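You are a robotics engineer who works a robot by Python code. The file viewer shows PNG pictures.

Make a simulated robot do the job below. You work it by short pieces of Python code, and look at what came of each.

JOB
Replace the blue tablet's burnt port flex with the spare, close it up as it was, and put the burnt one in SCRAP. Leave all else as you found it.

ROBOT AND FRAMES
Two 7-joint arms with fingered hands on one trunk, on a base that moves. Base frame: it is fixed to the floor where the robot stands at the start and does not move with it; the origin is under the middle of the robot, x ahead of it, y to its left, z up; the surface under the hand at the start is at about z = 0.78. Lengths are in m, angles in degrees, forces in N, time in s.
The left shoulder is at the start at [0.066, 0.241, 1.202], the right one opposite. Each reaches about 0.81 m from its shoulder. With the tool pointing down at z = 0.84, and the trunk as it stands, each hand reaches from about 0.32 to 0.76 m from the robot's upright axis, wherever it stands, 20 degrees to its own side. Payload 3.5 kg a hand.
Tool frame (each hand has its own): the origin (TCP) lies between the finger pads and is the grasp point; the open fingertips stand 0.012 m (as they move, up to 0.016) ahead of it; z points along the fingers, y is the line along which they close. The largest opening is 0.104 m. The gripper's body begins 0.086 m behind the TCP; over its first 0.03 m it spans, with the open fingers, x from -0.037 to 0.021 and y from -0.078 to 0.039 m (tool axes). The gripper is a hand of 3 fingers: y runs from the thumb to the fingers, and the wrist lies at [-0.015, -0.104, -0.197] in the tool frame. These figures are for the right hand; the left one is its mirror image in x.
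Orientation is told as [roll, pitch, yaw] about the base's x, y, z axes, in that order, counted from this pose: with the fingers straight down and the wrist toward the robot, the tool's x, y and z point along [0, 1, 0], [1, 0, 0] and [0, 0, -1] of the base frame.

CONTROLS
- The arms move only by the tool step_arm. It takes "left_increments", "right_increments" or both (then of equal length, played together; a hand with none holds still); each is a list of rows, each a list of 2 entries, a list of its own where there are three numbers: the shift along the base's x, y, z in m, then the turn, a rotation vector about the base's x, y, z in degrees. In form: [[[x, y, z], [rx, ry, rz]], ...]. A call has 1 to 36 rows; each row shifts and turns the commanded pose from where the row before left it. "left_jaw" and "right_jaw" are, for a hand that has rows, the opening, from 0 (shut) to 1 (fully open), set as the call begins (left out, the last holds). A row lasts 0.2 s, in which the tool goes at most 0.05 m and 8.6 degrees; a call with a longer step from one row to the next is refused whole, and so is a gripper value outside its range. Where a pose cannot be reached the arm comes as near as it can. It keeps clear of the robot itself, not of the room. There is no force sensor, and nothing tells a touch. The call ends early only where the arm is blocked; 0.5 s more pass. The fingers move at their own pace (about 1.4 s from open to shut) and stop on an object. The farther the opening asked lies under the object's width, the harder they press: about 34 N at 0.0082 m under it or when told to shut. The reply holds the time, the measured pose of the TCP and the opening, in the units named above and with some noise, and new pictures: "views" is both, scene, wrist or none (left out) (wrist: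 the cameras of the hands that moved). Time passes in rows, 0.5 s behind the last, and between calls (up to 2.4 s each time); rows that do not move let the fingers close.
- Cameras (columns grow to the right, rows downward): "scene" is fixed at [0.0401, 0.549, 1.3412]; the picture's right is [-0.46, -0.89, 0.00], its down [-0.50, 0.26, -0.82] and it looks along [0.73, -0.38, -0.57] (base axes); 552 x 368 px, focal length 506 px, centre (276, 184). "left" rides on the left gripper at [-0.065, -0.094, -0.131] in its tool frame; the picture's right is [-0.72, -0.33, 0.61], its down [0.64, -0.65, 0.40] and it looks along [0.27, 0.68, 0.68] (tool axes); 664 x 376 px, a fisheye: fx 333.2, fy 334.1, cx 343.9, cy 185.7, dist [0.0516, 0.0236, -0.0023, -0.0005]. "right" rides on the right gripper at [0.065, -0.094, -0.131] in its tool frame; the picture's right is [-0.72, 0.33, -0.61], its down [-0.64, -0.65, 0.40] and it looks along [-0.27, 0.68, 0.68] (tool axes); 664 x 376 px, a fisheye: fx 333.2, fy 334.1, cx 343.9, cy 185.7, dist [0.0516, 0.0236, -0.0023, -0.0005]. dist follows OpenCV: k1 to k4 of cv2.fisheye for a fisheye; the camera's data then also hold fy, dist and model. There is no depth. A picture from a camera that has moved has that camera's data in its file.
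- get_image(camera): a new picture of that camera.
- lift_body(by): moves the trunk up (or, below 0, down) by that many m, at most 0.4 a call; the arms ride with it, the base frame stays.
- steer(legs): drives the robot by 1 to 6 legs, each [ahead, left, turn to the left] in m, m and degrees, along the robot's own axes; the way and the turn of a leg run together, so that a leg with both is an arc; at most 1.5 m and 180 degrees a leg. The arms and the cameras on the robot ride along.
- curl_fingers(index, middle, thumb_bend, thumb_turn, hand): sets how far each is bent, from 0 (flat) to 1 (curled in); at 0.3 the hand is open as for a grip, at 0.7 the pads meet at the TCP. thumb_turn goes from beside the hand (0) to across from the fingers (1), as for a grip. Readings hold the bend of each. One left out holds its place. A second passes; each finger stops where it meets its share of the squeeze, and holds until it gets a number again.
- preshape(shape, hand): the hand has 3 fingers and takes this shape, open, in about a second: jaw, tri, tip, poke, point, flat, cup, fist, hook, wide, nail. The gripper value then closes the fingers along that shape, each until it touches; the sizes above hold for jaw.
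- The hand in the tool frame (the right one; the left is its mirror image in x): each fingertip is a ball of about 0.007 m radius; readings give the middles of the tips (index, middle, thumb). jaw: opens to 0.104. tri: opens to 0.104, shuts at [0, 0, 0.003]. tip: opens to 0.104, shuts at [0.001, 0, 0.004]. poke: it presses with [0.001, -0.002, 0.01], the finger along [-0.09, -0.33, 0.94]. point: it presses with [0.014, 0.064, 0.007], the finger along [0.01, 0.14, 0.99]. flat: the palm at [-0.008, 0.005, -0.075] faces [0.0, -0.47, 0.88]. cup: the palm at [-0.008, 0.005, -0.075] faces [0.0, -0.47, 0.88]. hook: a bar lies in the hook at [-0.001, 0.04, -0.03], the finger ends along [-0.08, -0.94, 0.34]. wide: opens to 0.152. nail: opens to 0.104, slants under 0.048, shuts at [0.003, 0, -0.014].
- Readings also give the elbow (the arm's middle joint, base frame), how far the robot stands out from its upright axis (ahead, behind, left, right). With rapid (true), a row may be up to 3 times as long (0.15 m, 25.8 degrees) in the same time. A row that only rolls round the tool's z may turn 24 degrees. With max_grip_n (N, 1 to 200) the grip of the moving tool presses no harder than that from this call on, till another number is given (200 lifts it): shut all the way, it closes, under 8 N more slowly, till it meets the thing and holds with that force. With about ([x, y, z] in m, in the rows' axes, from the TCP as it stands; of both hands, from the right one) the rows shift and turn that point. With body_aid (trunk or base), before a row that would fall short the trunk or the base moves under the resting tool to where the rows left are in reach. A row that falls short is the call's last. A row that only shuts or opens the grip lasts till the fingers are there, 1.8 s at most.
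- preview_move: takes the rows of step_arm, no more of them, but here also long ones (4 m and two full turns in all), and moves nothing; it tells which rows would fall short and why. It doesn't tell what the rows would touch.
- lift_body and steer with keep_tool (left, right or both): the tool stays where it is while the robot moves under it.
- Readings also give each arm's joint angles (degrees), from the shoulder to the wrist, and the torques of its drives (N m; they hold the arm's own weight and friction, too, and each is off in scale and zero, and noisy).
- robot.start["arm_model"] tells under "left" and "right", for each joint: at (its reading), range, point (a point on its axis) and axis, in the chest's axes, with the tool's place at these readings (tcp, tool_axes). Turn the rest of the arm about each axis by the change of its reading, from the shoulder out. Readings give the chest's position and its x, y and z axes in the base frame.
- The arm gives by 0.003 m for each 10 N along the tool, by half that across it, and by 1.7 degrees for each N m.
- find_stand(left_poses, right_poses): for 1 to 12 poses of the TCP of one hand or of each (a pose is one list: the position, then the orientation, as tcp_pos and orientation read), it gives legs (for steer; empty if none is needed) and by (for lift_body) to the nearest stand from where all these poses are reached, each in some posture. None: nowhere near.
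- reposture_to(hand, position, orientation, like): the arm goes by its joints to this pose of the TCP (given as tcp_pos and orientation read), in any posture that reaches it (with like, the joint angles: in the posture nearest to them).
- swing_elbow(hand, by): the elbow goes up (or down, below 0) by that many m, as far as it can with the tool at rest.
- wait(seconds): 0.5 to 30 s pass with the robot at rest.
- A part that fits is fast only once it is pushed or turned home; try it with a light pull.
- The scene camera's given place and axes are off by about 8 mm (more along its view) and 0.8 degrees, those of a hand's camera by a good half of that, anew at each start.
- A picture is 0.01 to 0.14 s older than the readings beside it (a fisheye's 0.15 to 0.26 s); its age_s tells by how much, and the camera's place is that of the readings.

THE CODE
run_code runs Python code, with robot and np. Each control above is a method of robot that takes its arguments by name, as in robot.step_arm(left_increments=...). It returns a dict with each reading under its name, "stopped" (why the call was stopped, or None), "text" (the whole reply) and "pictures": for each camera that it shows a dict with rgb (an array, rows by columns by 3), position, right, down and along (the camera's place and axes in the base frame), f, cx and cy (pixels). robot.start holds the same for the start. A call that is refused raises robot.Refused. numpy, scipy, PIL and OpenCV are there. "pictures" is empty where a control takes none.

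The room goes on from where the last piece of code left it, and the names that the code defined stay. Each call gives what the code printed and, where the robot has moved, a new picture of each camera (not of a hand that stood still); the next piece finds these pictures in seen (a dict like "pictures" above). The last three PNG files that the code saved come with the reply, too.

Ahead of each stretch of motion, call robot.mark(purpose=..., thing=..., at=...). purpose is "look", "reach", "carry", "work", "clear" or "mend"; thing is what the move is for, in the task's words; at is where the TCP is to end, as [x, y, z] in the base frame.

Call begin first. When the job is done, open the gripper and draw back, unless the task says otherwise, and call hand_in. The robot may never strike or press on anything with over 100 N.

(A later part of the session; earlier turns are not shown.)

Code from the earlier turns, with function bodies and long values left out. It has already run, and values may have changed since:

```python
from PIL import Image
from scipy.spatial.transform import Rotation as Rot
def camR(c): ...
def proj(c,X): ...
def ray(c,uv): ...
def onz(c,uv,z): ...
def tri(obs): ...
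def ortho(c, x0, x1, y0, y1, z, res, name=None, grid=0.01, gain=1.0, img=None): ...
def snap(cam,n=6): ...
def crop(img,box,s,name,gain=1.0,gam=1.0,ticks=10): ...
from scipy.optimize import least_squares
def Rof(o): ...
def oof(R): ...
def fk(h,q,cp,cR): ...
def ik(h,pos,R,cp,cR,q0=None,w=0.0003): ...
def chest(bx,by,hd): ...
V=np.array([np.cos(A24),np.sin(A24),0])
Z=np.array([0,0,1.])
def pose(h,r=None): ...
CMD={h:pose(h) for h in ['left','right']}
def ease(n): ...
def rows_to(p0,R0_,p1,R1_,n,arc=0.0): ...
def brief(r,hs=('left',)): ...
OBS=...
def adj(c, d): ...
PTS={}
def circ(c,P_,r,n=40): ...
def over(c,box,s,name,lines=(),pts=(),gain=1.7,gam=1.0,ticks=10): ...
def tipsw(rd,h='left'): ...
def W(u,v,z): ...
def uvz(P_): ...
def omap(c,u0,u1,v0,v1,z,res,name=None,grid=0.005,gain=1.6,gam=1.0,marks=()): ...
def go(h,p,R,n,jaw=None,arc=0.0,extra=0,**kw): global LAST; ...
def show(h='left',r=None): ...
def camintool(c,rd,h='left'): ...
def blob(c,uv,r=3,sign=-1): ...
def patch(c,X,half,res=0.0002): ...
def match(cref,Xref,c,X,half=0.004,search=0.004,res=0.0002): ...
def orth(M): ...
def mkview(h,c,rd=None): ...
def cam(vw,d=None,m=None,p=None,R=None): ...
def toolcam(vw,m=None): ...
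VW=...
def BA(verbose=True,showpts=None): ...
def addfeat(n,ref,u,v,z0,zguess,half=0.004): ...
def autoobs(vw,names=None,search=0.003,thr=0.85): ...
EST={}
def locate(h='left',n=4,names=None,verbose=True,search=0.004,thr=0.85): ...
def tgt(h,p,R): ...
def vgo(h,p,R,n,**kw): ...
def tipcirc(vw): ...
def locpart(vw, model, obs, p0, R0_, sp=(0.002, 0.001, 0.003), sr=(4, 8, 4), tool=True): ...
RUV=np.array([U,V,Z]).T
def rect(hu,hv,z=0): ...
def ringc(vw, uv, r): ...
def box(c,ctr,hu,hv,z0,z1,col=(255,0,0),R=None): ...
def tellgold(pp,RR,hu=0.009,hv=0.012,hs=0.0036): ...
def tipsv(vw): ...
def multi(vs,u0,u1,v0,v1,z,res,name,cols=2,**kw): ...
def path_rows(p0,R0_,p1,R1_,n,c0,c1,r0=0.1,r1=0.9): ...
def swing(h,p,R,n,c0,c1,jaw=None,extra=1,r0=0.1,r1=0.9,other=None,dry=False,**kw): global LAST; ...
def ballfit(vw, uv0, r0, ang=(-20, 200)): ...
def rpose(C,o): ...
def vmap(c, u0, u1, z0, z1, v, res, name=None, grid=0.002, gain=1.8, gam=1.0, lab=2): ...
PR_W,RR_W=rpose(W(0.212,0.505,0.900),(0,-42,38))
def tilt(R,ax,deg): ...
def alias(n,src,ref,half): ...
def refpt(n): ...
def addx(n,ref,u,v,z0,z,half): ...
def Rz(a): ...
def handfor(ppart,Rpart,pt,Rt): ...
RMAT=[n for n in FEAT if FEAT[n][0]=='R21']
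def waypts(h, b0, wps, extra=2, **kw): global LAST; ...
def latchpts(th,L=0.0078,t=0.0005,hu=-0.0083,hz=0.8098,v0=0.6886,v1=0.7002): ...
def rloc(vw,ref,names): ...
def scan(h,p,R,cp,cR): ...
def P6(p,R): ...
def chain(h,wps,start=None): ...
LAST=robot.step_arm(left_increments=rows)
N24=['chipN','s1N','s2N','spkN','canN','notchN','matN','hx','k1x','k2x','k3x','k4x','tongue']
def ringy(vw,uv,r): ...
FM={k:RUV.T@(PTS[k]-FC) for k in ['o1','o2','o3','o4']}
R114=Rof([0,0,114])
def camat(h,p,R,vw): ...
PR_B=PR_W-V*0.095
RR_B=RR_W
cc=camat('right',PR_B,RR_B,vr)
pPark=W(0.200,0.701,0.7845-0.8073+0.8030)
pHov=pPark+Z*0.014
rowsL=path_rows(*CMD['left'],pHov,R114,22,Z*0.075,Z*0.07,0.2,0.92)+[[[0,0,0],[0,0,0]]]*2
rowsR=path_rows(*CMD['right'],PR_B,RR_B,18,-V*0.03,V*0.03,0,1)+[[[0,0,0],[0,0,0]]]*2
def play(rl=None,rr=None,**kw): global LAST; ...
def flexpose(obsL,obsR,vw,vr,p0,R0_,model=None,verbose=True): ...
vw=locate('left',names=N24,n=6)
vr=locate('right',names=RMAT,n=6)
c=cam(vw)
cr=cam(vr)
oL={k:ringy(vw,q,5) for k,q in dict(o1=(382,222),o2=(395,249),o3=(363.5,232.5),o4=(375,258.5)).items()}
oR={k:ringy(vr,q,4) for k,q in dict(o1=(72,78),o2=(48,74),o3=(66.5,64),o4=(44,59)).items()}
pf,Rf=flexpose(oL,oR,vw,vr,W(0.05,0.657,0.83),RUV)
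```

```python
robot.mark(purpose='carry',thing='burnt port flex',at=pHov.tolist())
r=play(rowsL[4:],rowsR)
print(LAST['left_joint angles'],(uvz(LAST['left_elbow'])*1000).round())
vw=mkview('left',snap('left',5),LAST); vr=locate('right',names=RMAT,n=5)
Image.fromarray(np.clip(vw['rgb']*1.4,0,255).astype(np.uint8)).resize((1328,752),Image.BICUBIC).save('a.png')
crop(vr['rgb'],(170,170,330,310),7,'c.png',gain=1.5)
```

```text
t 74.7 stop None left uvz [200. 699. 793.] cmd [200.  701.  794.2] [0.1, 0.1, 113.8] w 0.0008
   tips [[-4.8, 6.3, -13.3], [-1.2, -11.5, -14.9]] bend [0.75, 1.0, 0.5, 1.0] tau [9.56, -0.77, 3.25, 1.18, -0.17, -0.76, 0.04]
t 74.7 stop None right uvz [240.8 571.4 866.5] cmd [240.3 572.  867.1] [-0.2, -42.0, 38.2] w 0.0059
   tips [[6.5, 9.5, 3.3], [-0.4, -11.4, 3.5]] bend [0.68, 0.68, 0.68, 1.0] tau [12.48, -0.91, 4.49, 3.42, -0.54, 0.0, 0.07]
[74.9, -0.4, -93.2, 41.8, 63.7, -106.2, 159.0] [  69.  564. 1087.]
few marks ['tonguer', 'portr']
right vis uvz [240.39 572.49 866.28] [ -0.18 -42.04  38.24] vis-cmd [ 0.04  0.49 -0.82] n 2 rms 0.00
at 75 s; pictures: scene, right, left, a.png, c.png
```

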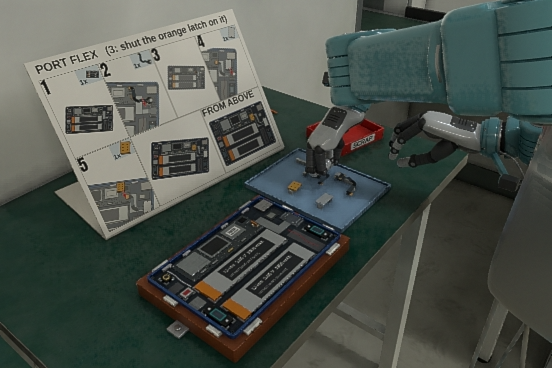

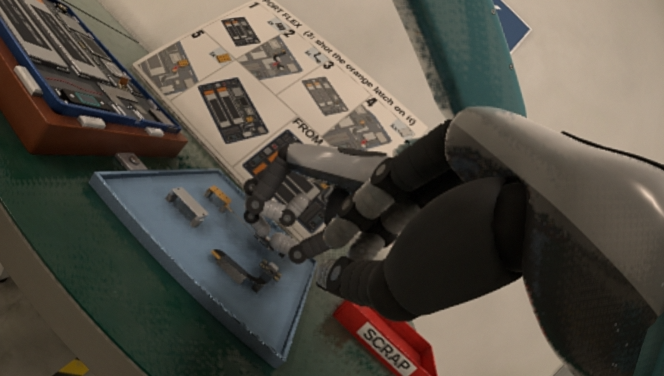

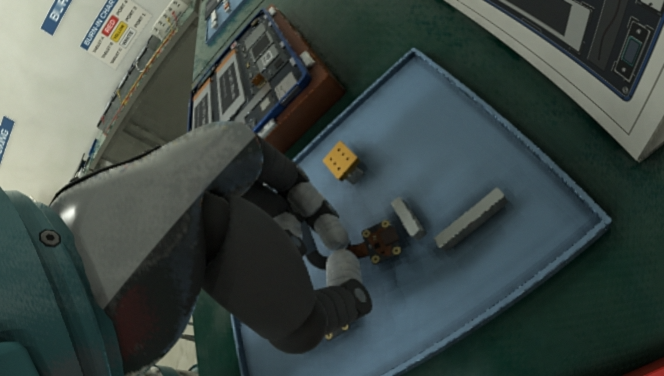

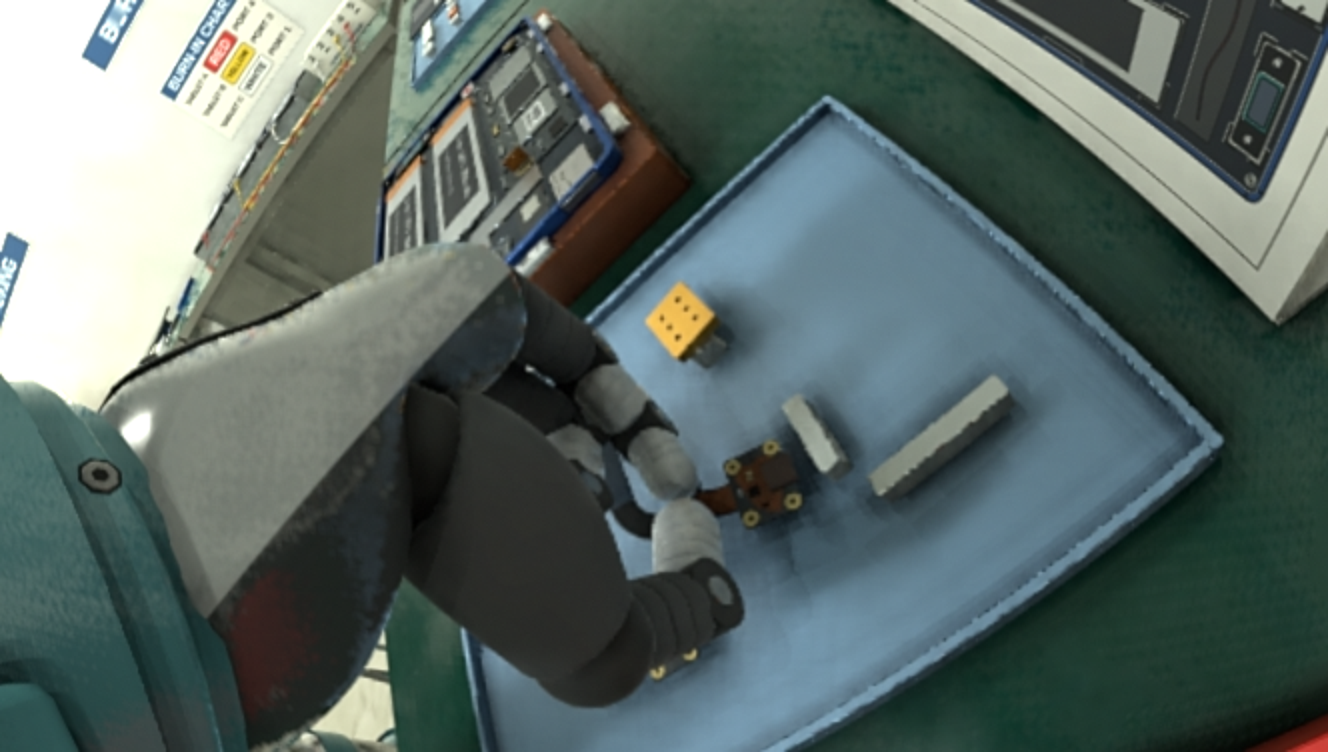

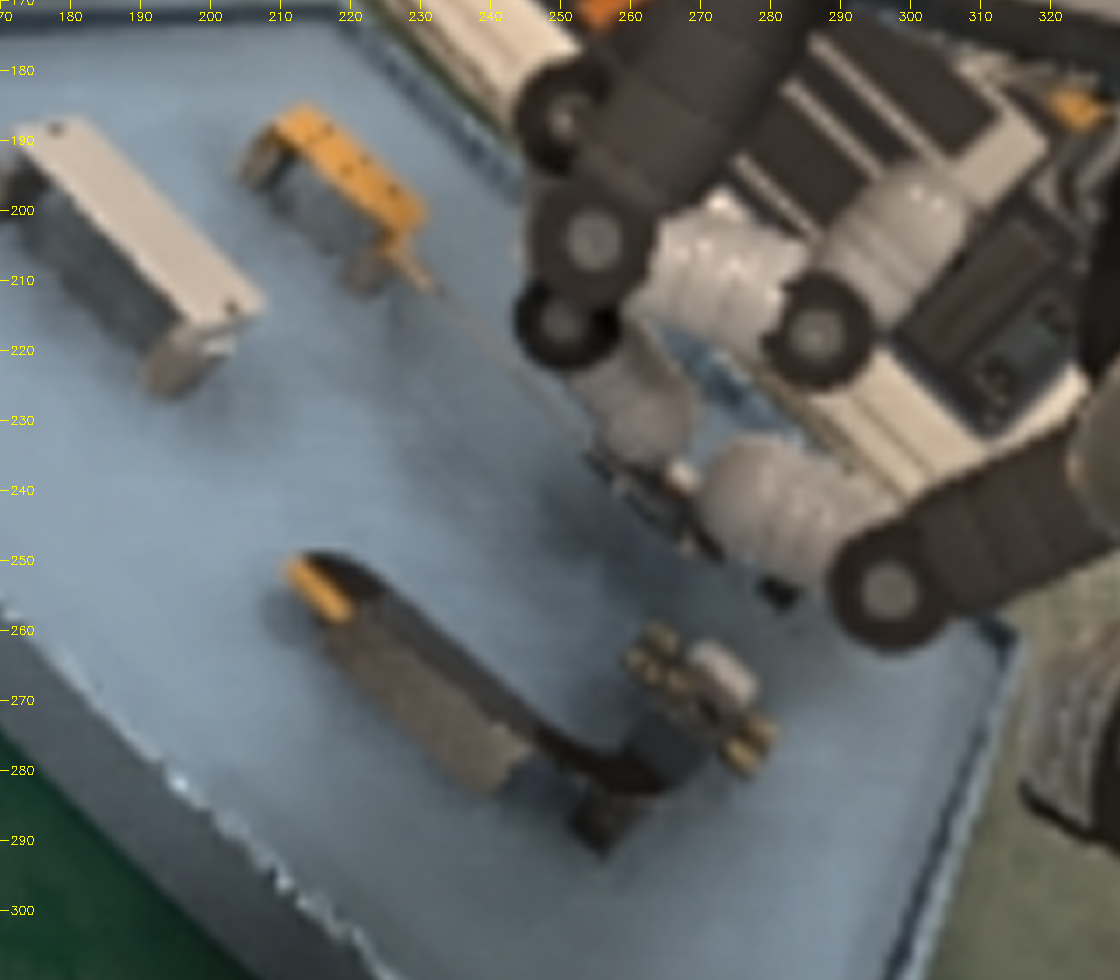

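```python
c=cam(vw)
print({k:(uvz(PTS[k])*1000).round(1).tolist() for k in ['hA','hB','hC','hD','hE','hF']})
def barq(u0,u1,v0,v1,z=791.2): return np.array([W(u/1e3,v/1e3,z/1e3) for u,v in [(u0,v0),(u1,v0),(u1,v1),(u0,v1),(u0,v0)]])
over(c,(315,130,515,275),6,'a.png',pts=[(proj(c,PTS[k])[0],(255,0,0)) for k in ['hA','hB','hC','hD','hE','hF','barS','barL']],lines=[(proj(c,barq(188.3,212.5,734.7,741.2)),(255,0,0)),(proj(c,barq(220.3,226.7,744,782)),(255,0,0))],gain=1.4)
omap(c,0.11,0.26,0.68,0.80,0.7912,0.00015,'b.png',grid=0.01,gain=1.4)
cr=cam(vr)
over(cr,(80,90,300,300),5,'c.png',pts=[(proj(cr,PTS[k])[0],(255,0,0)) for k in ['hA','hB','hC','hD','hE','hF','k1','k2','k3','k4','tongue','matc','port']],gain=1.5,ticks=20)
```

```text
{'hA': [132.3, 725.2, 795.7], 'hB': [138.2, 726.1, 795.8], 'hC': [144.1, 726.8, 796.0], 'hD': [133.7, 717.3, 795.7], 'hE': [139.6, 718.6, 795.6], 'hF': [145.5, 719.2, 795.8]}
at 75 s; pictures: a.png, b.png, c.png
```

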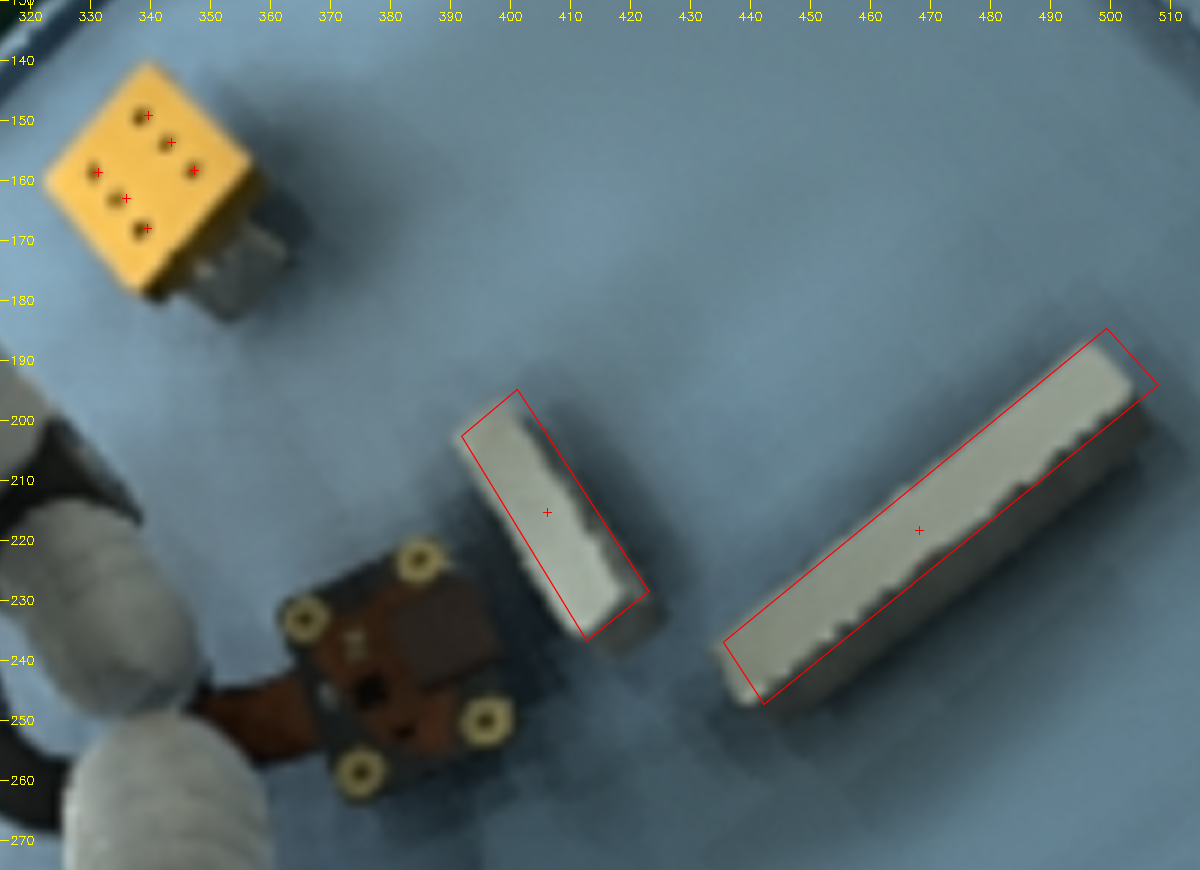

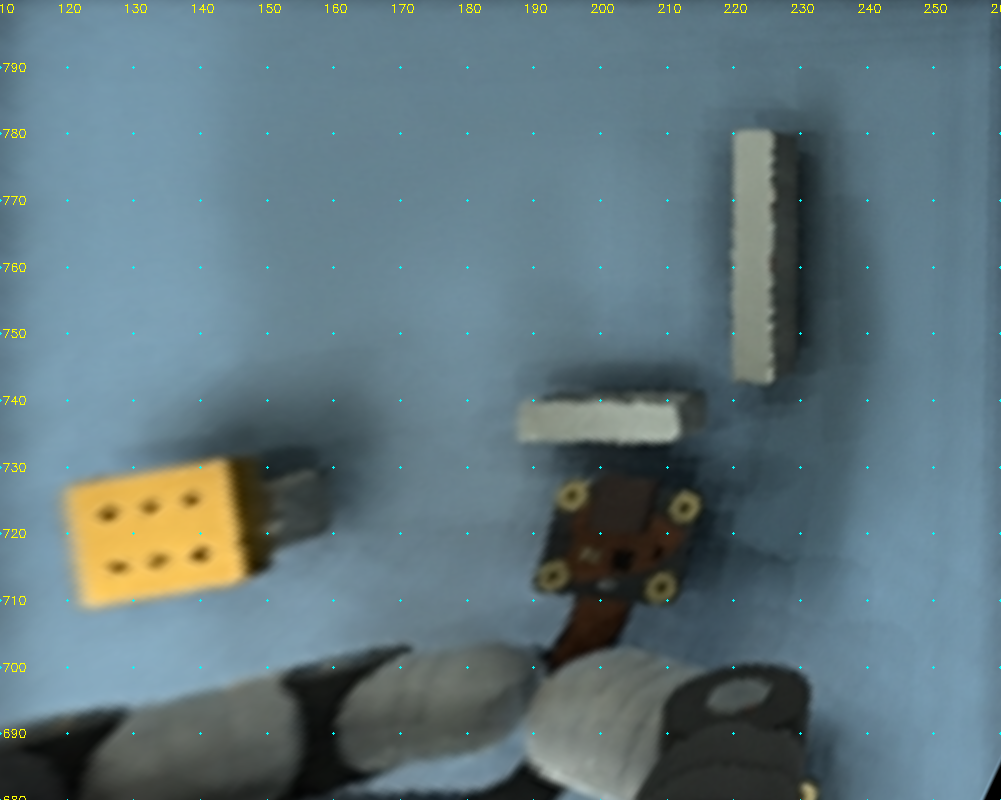

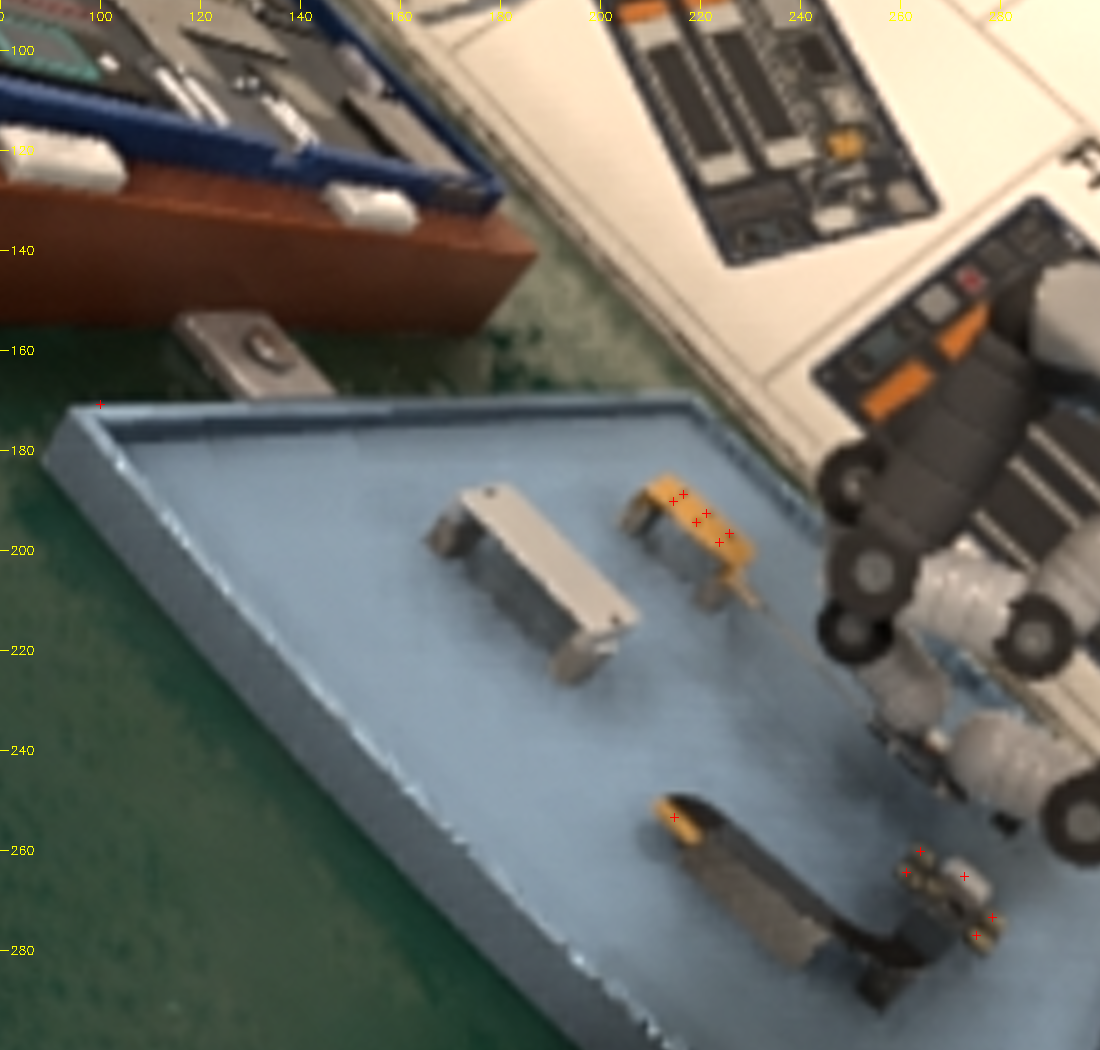

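```python
def fitview(vw,o,st=0.001,sr=0.12):
    ns=list(o); X=np.array([PTS[k] for k in ns]); uv=np.array([o[k] for k in ns])
    f=lambda d: np.r_[((proj(cam(vw,d),X)-uv)/0.25).ravel(),d/np.r_[[np.radians(sr)]*3,[st]*3]]
    s=least_squares(f,np.zeros(6),x_scale=0.001,loss='soft_l1',f_scale=1.5); vw['d']=s.x; cc=cam(vw); h=vw['h']
    EST[h]=(cc['p'],cc['R'],CMD[h][0].copy(),CMD[h][1].copy())
    print(h,'vis',(uvz(cc['p'])*1000).round(2),oof(cc['R']).round(2),'vis-cmd',(uvz(cc['p']-CMD[h][0])*1000).round(2),'res',(s.fun[:-6]*0.25).round(1))
o={k:blob(vw,proj(c,PTS[k])[0]+[-0.8,0.2],r=2.5 if False else 2) for k in ['hA','hB','hC','hD','hE','hF']}
o['barS']=proj(c,W(0.1999,0.7370,0.7912))[0]; o['barL']=proj(c,W(0.2230,0.7616,0.7912))[0]
fitview(vw,o); VW['L38']=vw; OBS['L38']={}
addx('goldY','L38',139,722.3,0.7957,0.7957,0.008)
addx('barSY1','L38',190,737.3,0.7912,0.7912,0.005)
addx('barSY2','L38',210,737.3,0.7912,0.7912,0.005)
addx('barLY1','L38',223,745,0.7912,0.7912,0.005)
addx('barLY2','L38',223,779,0.7912,0.7912,0.005)
cc=cam(vw); X=onz(cc,(413.5,50.5),0.791); print('mat far corner',(uvz(X)*1000).round(1)); q=uvz(X)*1000
addx('matY','L38',q[0]+1,q[1]-1,0.791,0.791,0.008)
Y114=['goldY','barSY1','barSY2','barLY1','barLY2','matY']
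vw=locate('left',names=Y114); print(list(vw['obs']))
robot.mark(purpose='carry',thing='burnt port flex',at=W(0.200,0.7003,0.7795).tolist())
r=vgo('left',W(0.200,0.7003,0.7795),EST['left'][1],6,extra=2)
vw=locate('left',names=Y114); c=cam(vw); print(list(vw['obs']),tipsv(vw))
vr=mkview('right',snap('right',5),LAST)
over(c,(290,170,450,310),7,'b.png')
crop(vr['rgb'],(190,190,320,300),8,'c.png',gain=1.5);
```

```text
left vis [199.13 699.62 791.59] [  0.13   0.03 113.47] vis-cmd [-0.87 -1.38 -2.61] res [ 0.2 -0.1 -0.  -0.1 -0.6 -0.  -0.2  0.2  0.5 -0.   0.1 -0.1  0.5 -0.2 -0.4  0.5]
mat far corner [102.9 805.8 791. ]
left vis uvz [199.23 699.64 791.71] [  0.14   0.07 113.51] vis-cmd [-0.77 -1.36 -2.49] n 6 rms 0.04
['goldY', 'barSY1', 'barSY2', 'barLY1', 'barLY2', 'matY']
t 76.4 stop None left uvz [200.7 700.5 781.1] cmd [200.8 701.7 782. ] [0.1, 0.1, 113.7] w 0.0022
   tips [[-4.1, 6.4, -14.4], [-2.5, -12.2, -14.9]] bend [0.76, 0.98, 0.5, 1.0] tau [8.98, -0.99, 2.97, 0.22, -0.11, -0.8, 0.01]
left vis uvz [200.37 700.6  780.38] [  0.12  -0.01 113.51] vis-cmd [-0.4  -1.07 -1.61] n 6 rms 0.29
['goldY', 'barSY1', 'barSY2', 'barLY1', 'barLY2', 'matY'] [array([194. , 704.8, 794.8]), array([203.3, 692.7, 835.2]), array([212.6, 703. , 795.3])]
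at 76 s; pictures: scene, left, b.png, c.png
```

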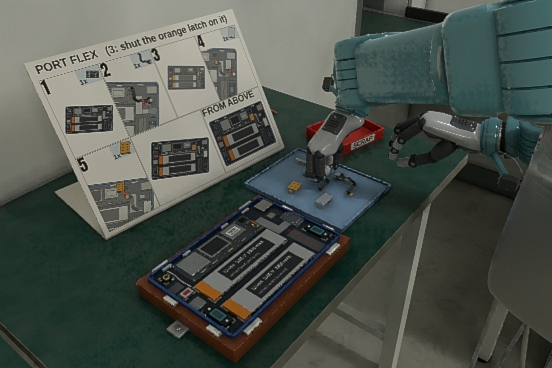

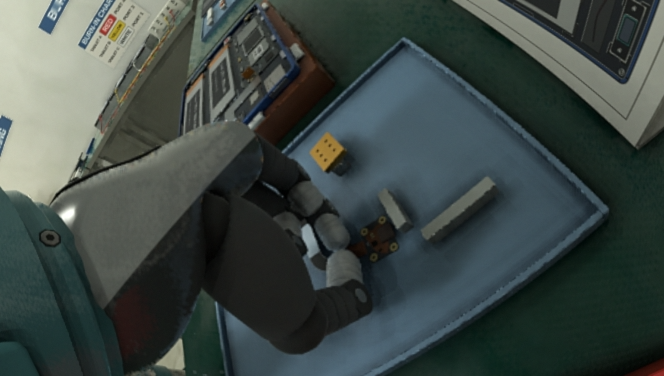

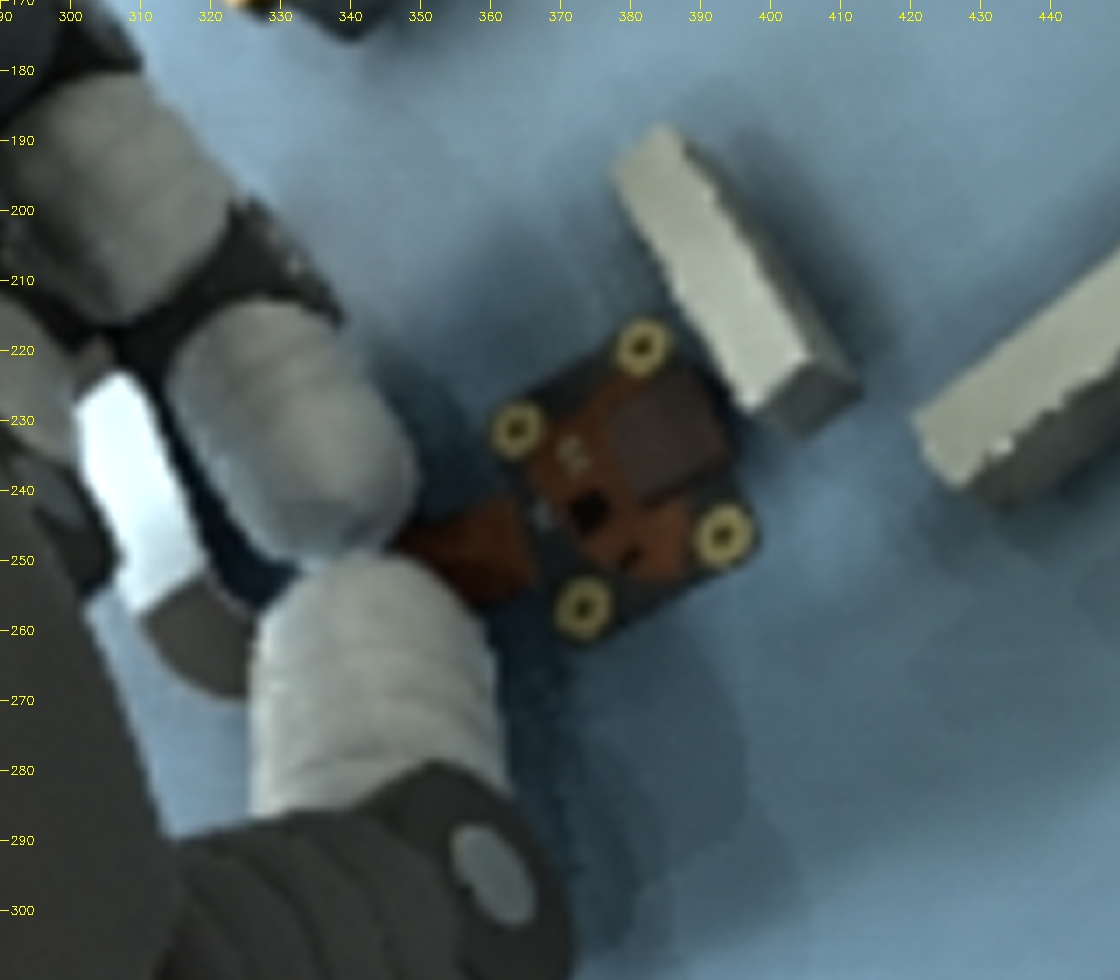

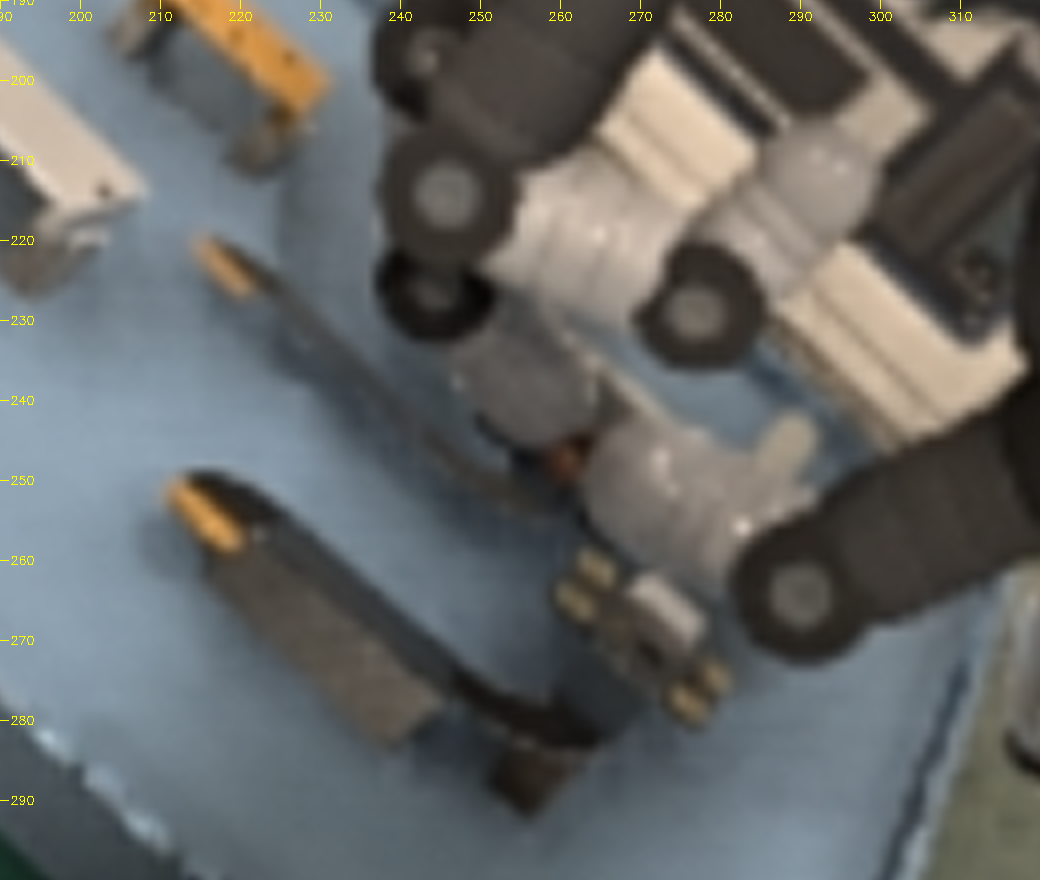

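```python
o={k:blob(vr,proj(cam(vr),PTS[k])[0],r=2) for k in []}
# right camera: fit on the spare's rings and tongue and the bracket's holes
PTS['brA']=None
o=dict(k1=ringy(vr,(264.5,261),2),k3=ringy(vr,(262,264.5),2),k2=ringy(vr,(278.5,274.5),2),k4=ringy(vr,(276,278),2),tongue=(215.3,254.2),port=(273,266))
del PTS['brA']
print({k:np.round(np.array(o[k])-proj(cam(vr),PTS[k])[0],1) for k in o})
fitview(vr,o); VW['R39']=vr; cr=cam(vr)
oL={k:ringy(vw,q,5) for k,q in dict(o1=(381.7,219.5),o2=(393,246.5),o3=(363.5,231.3),o4=(373.3,257)).items()}
RMATF=Rz(90)@RUV
pf,Rf=flexpose(oL,{'tongue':(218,223.5)},vw,vr,W(0.202,0.72,0.787),RMATF)
print('tilt: normal in uvz',uvz(Rf[:,2]).round(3),'x axis',uvz(Rf[:,0]).round(3))
for k in FM: print(k,(uvz(pf+Rf@FM[k])*1000).round(1),'tool',(c['R'].T@(pf+Rf@FM[k]-c['p'])*1000).round(1))
```

```text
{'k1': array([0.8, 1. ]), 'k3': array([0.9, 0.7]), 'k2': array([0.9, 1.2]), 'k4': array([0.8, 0.8]), 'tongue': array([0.6, 0.6]), 'port': array([0.4, 0.8])}
right vis [239.65 573.08 866.16] [ -0.2  -42.08  38.34] vis-cmd [-0.7   1.07 -0.93] res [-0.1 -0.2 -0.1  0.1 -0.1 -0.4 -0.1  0.1  0.1  0.2  0.4  0. ]
flex ctr [205.85 721.94 785.98] rot(u,v,z) [-4.7  4.2 84.1] rms 0.19 sd [0.7 0.6 0.3] [0.22 0.17 0.36]
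tilt: normal in uvz [-0.     0.1    0.995] x axis [ 0.102  0.99  -0.099]
o1 [198.1 728.3 785.4] tool [-27.7   2.5  -5. ]
o2 [214.7 726.7 785.5] tool [-26.2 -14.1  -5.2]
o3 [197.5 717.1 786.4] tool [-16.5   3.   -6.1]
o4 [213.1 715.6 786.6] tool [-15.1 -12.6  -6.3]
hump [203.9 704.4 790.9] tool [ -3.9  -3.5 -10.6]
tongue [163.6 677.4 789.9] tool [23.6 36.6 -9.5]
at 76 s; pictures: none, as the robot has not moved
```

```python
p,R=CMD['left']
r=go('left',p-Z*0.0018,R,2)
robot.mark(purpose='clear',thing='burnt port flex',at=CMD['left'][0].tolist())
r=go('left',*CMD['left'],1,jaw=0.17,extra=2)
vw=locate('left',names=Y114); c=cam(vw); print(list(vw['obs']),tipsv(vw))
d=vr['d']; vr=mkview('right',snap('right',5),LAST); vr['p']=VW['R39']['p']; vr['R']=VW['R39']['R']; vr['d']=d
over(c,(290,170,450,310),7,'b.png')
crop(vr['rgb'],(190,190,320,300),8,'c.png',gain=1.5);
```

```text
t 77.1 stop None left uvz [202.2 701.6 779.8] cmd [200.8 701.7 780.2] [0.1, 0.1, 113.7] w 0.0022
   tips [[-4.1, 5.6, -12.7], [-2.5, -12.2, -14.9]] bend [0.76, 0.97, 0.5, 1.0] tau [9.04, -2.1, 2.89, 0.23, -0.18, -0.53, -0.01]
t 78.7 stop None left uvz [202.2 701.6 779.6] cmd [200.8 701.7 780.2] [0.1, 0.1, 113.7] w 0.017
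   tips [[-1.9, 16.2, -13.2], [-1.9, -17.5, -14.7]] bend [0.72, 0.93, 0.5, 1.0] tau [9.57, -1.49, 2.91, 0.72, -0.18, -0.7, 0.01]
left vis uvz [200.01 700.19 778.24] [  0.07  -0.04 113.47] vis-cmd [-0.76 -1.48 -1.95] n 6 rms 0.34
['goldY', 'barSY1', 'barSY2', 'barLY1', 'barLY2', 'matY'] [array([183.8, 702.3, 791.5]), array([204.3, 692. , 826.1]), array([217.5, 701.9, 792.9])]
at 79 s; pictures: scene, left, b.png, c.png
```

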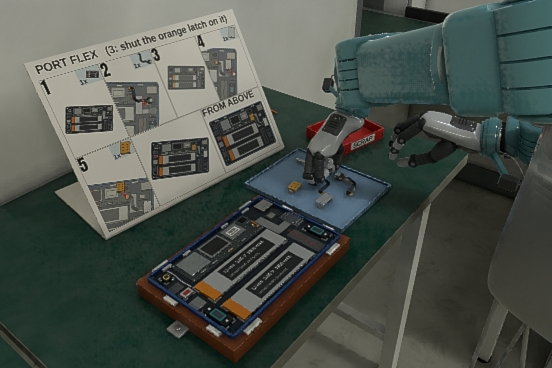

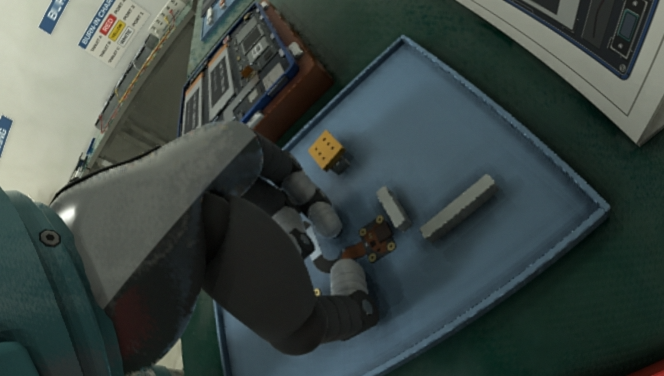

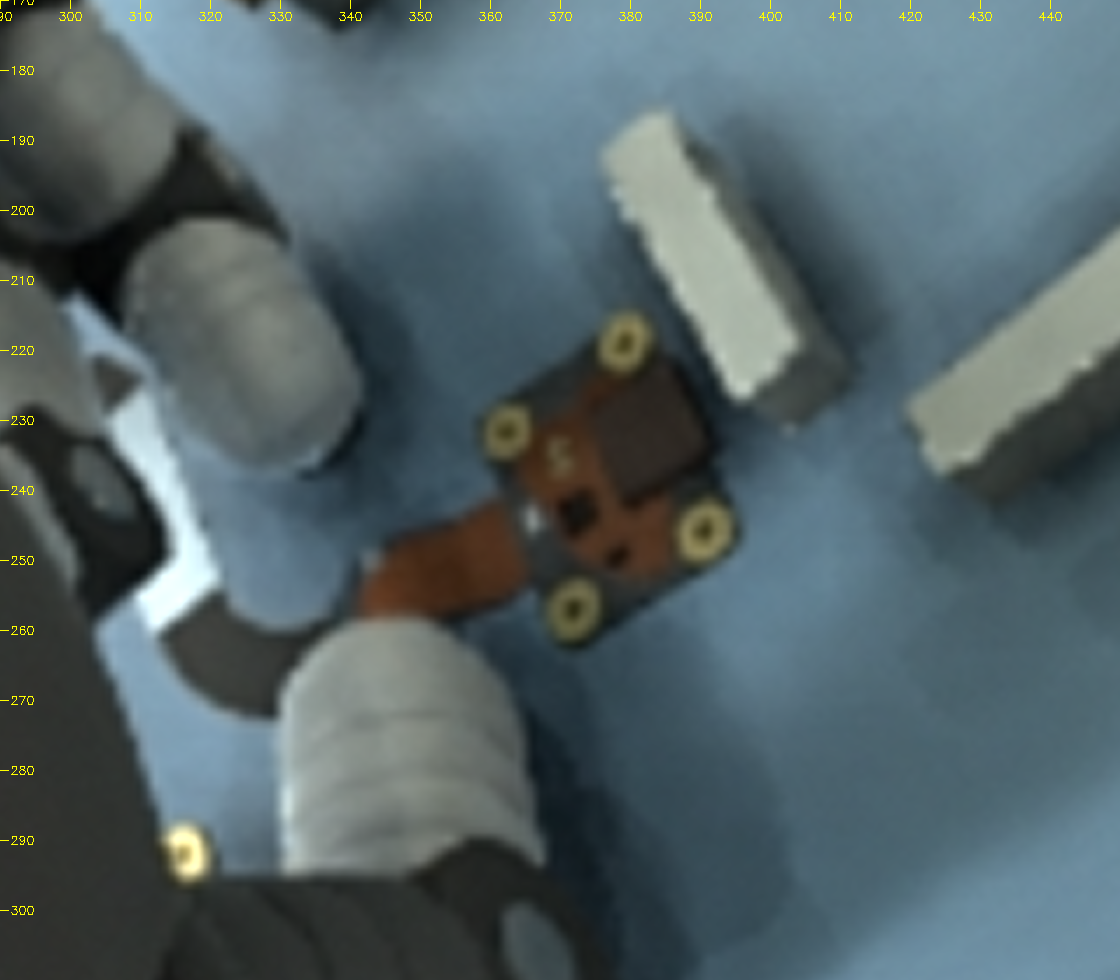

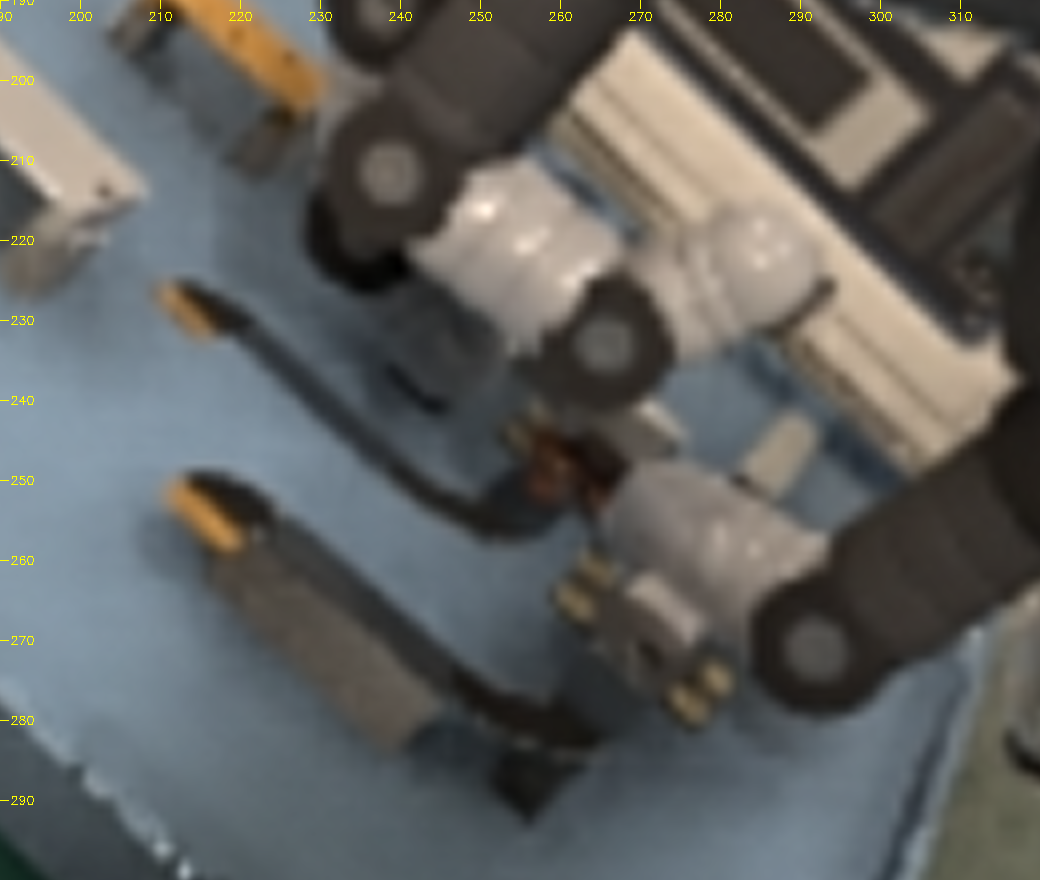

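```python
oL={k:ringy(vw,q,5) for k,q in dict(o1=(379,219),o2=(390.5,246),o3=(362.3,231.5),o4=(371.7,257)).items()}
pf,Rf=flexpose(oL,{'tongue':(213,228.5)},vw,vr,W(0.202,0.72,0.787),RMATF); OLD_PARK=(pf,Rf)
for k in FM: print(k,(uvz(pf+Rf@FM[k])*1000).round(1))
pS=W(0.2205,0.6557,0.7851)
p2,R2_=tgt('left',pS+Z*0.008,Rof([0,0,114]))
swing('left',p2,R2_,9,Z*0.024,Z*0.010,dry=True)
print(robot.preview_move(left_increments=path_rows(*CMD['left'],p2,R2_,9,Z*0.024,Z*0.010)+[[[0,0,-0.008],[0,0,0]]])['text'])
```

```text
flex ctr [205.69 721.1  785.35] rot(u,v,z) [ 0.2 -1.2 83.9] rms 0.11 sd [0.7 0.6 0.3] [0.2  0.16 0.33]
o1 [197.9 727.6 785.4]
o2 [214.6 725.8 785.5]
o3 [197.3 716.3 785.2]
o4 [212.9 714.7 785.4]
hump [203.6 703.2 788.3]
tongue [163.2 676.6 783.7]
left_increments [[201, 701, 784], [202, 699, 790], [205, 693, 795], [209, 684, 799], [213, 674, 801], [217, 666, 801], [220, 660, 799], [221, 658, 797], [221, 657, 795], [221, 657, 795]]
max 0.01120965459193126 0.08756170574051853
every row is in reach
left fingertips at the last pose, as now bent (base frame): [[0.686, 0.081, 0.807], [0.683, 0.057, 0.842], [0.699, 0.05, 0.809]]
every row is in reach
left fingertips at the last pose, as now bent (base frame): [[0.686, 0.081, 0.799], [0.683, 0.057, 0.834], [0.699, 0.05, 0.801]]
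at 79 s; pictures: scene
```

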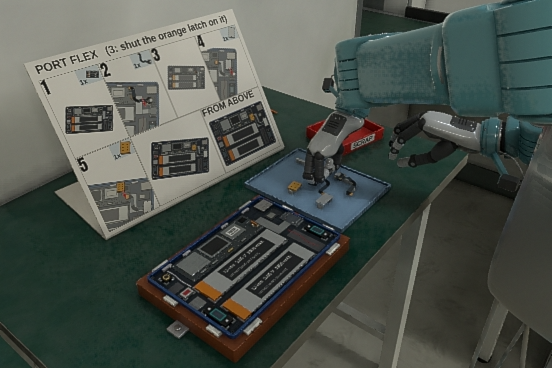

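```python
robot.mark(purpose='reach',thing='spare port flex',at=pS.tolist())
p2,R2_=tgt('left',pS+Z*0.006,Rof([0,0,114]))
r=swing('left',p2,R2_,9,Z*0.028,Z*0.014,extra=2)
print(LAST['left_joint angles'])
vw=locate('left',names=Y114); c=cam(vw); print(list(vw['obs']),tipsv(vw))
def rsnap(ref,n=5):
    v_=mkview('right',snap('right',n),LAST); v_['p']=VW[ref]['p']; v_['R']=VW[ref]['R']; v_['d']=VW[ref]['d']; return v_
vr=rsnap('R39'); cr=cam(vr)
over(c,(290,170,450,310),7,'b.png',lines=tipcirc(vw),pts=[(proj(c,PTS[k])[0],(255,0,0)) for k in['k1','k2','k3','k4']])
tp=[c['p']+c['R']@np.array(t) for t in vw['rd']['left_fingertips']]
over(cr,(200,210,320,310),8,'c.png',gain=1.5,lines=[(circ(cr,tp[0],0.007),(255,0,0)),(circ(cr,tp[2],0.008),(255,0,0))]);
```

```text
t 81.0 stop None left uvz [222.3 656.9 791.6] cmd [221.3 657.2 793.1] [0.2, 0.1, 114.2] w 0.0171
   tips [[-1.9, 16.2, -13.2], [-1.9, -17.5, -14.7]] bend [0.72, 0.93, 0.5, 1.0] tau [9.42, -1.75, 3.89, 1.06, -0.1, -0.78, 0.02]
[73.9, -1.5, -94.0, 49.1, 66.4, -108.7, 168.0]
left vis uvz [219.91 656.29 790.93] [  0.13   0.07 114.06] vis-cmd [-1.35 -0.89 -2.13] n 4 rms 0.29
['goldY', 'barSY2', 'barLY1', 'barLY2'] [array([203.7, 658.2, 804.1]), array([223.6, 646.3, 838.1]), array([237.4, 658.2, 805.6])]
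at 81 s; pictures: scene, left, b.png, c.png
```

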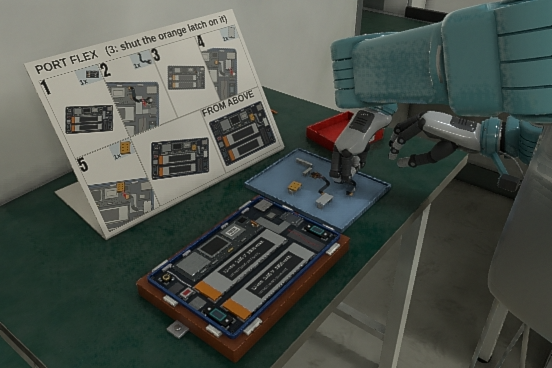

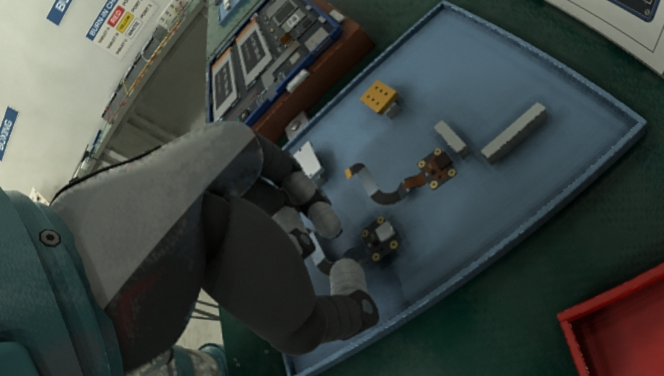

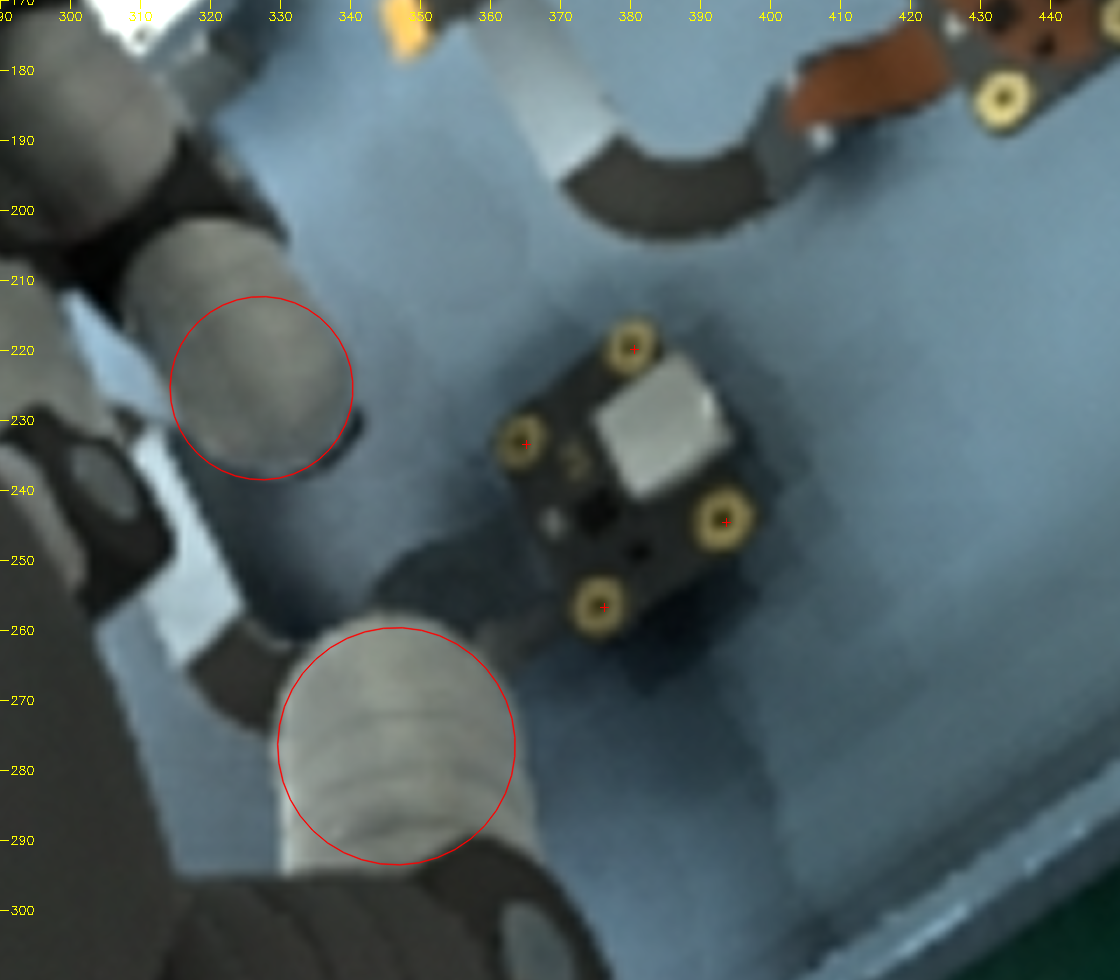

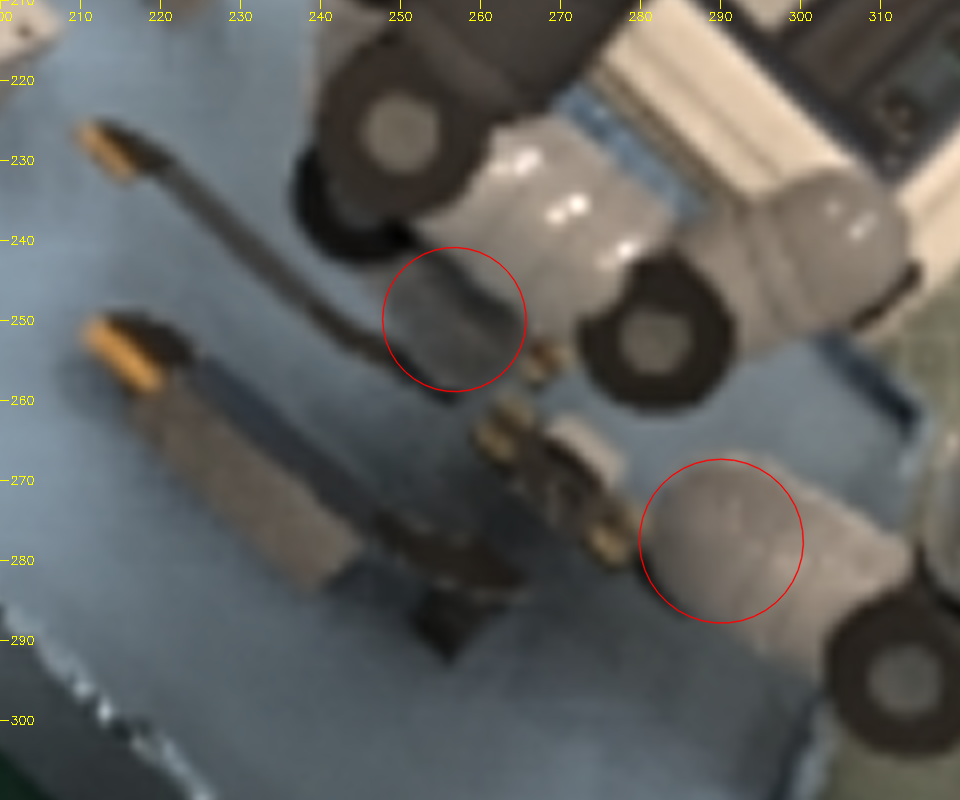

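```python
oK={k:ringy(vw,q,5) for k,q in dict(k1=(380,219.5),k2=(393,244),k3=(364.5,233),k4=(375.5,256.5)).items()}
o=dict(vw['obs']); o.update(oK); fitview(vw,o); c=cam(vw); VW['L40']=vw; OBS['L40']={}
print(tipsv(vw))
omap(c,0.15,0.245,0.625,0.745,0.7848,0.00011,'a.png',gain=1.5)
omap(c,0.20,0.245,0.635,0.695,0.7955,0.00006,'b.png',gain=2.6,grid=0.002)
addx('oldB','L40',205.5,721,0.7853,0.7853,0.010)
addx('oldT','L40',163.5,679,0.7848,0.7848,0.006)
addx('oldC','L40',195,686,0.7848,0.7848,0.006)
Y2=['goldY','barSY2','barLY1','barLY2','oldB','oldT','oldC']
```

```text
left vis [220.13 656.37 790.72] [  0.08   0.03 114.19] vis-cmd [-1.13 -0.81 -2.33] res [ 0.1 -0.5  0.3 -0.  -0.7  0.3 -0.2 -0.1  0.  -0.2 -0.1 -0.  -0.   0.4  0.3  0. ]
[array([203.9, 658.2, 803.9]), array([223.8, 646.3, 837.8]), array([237.6, 658.3, 805.4])]
at 81 s; pictures: a.png, b.png
```

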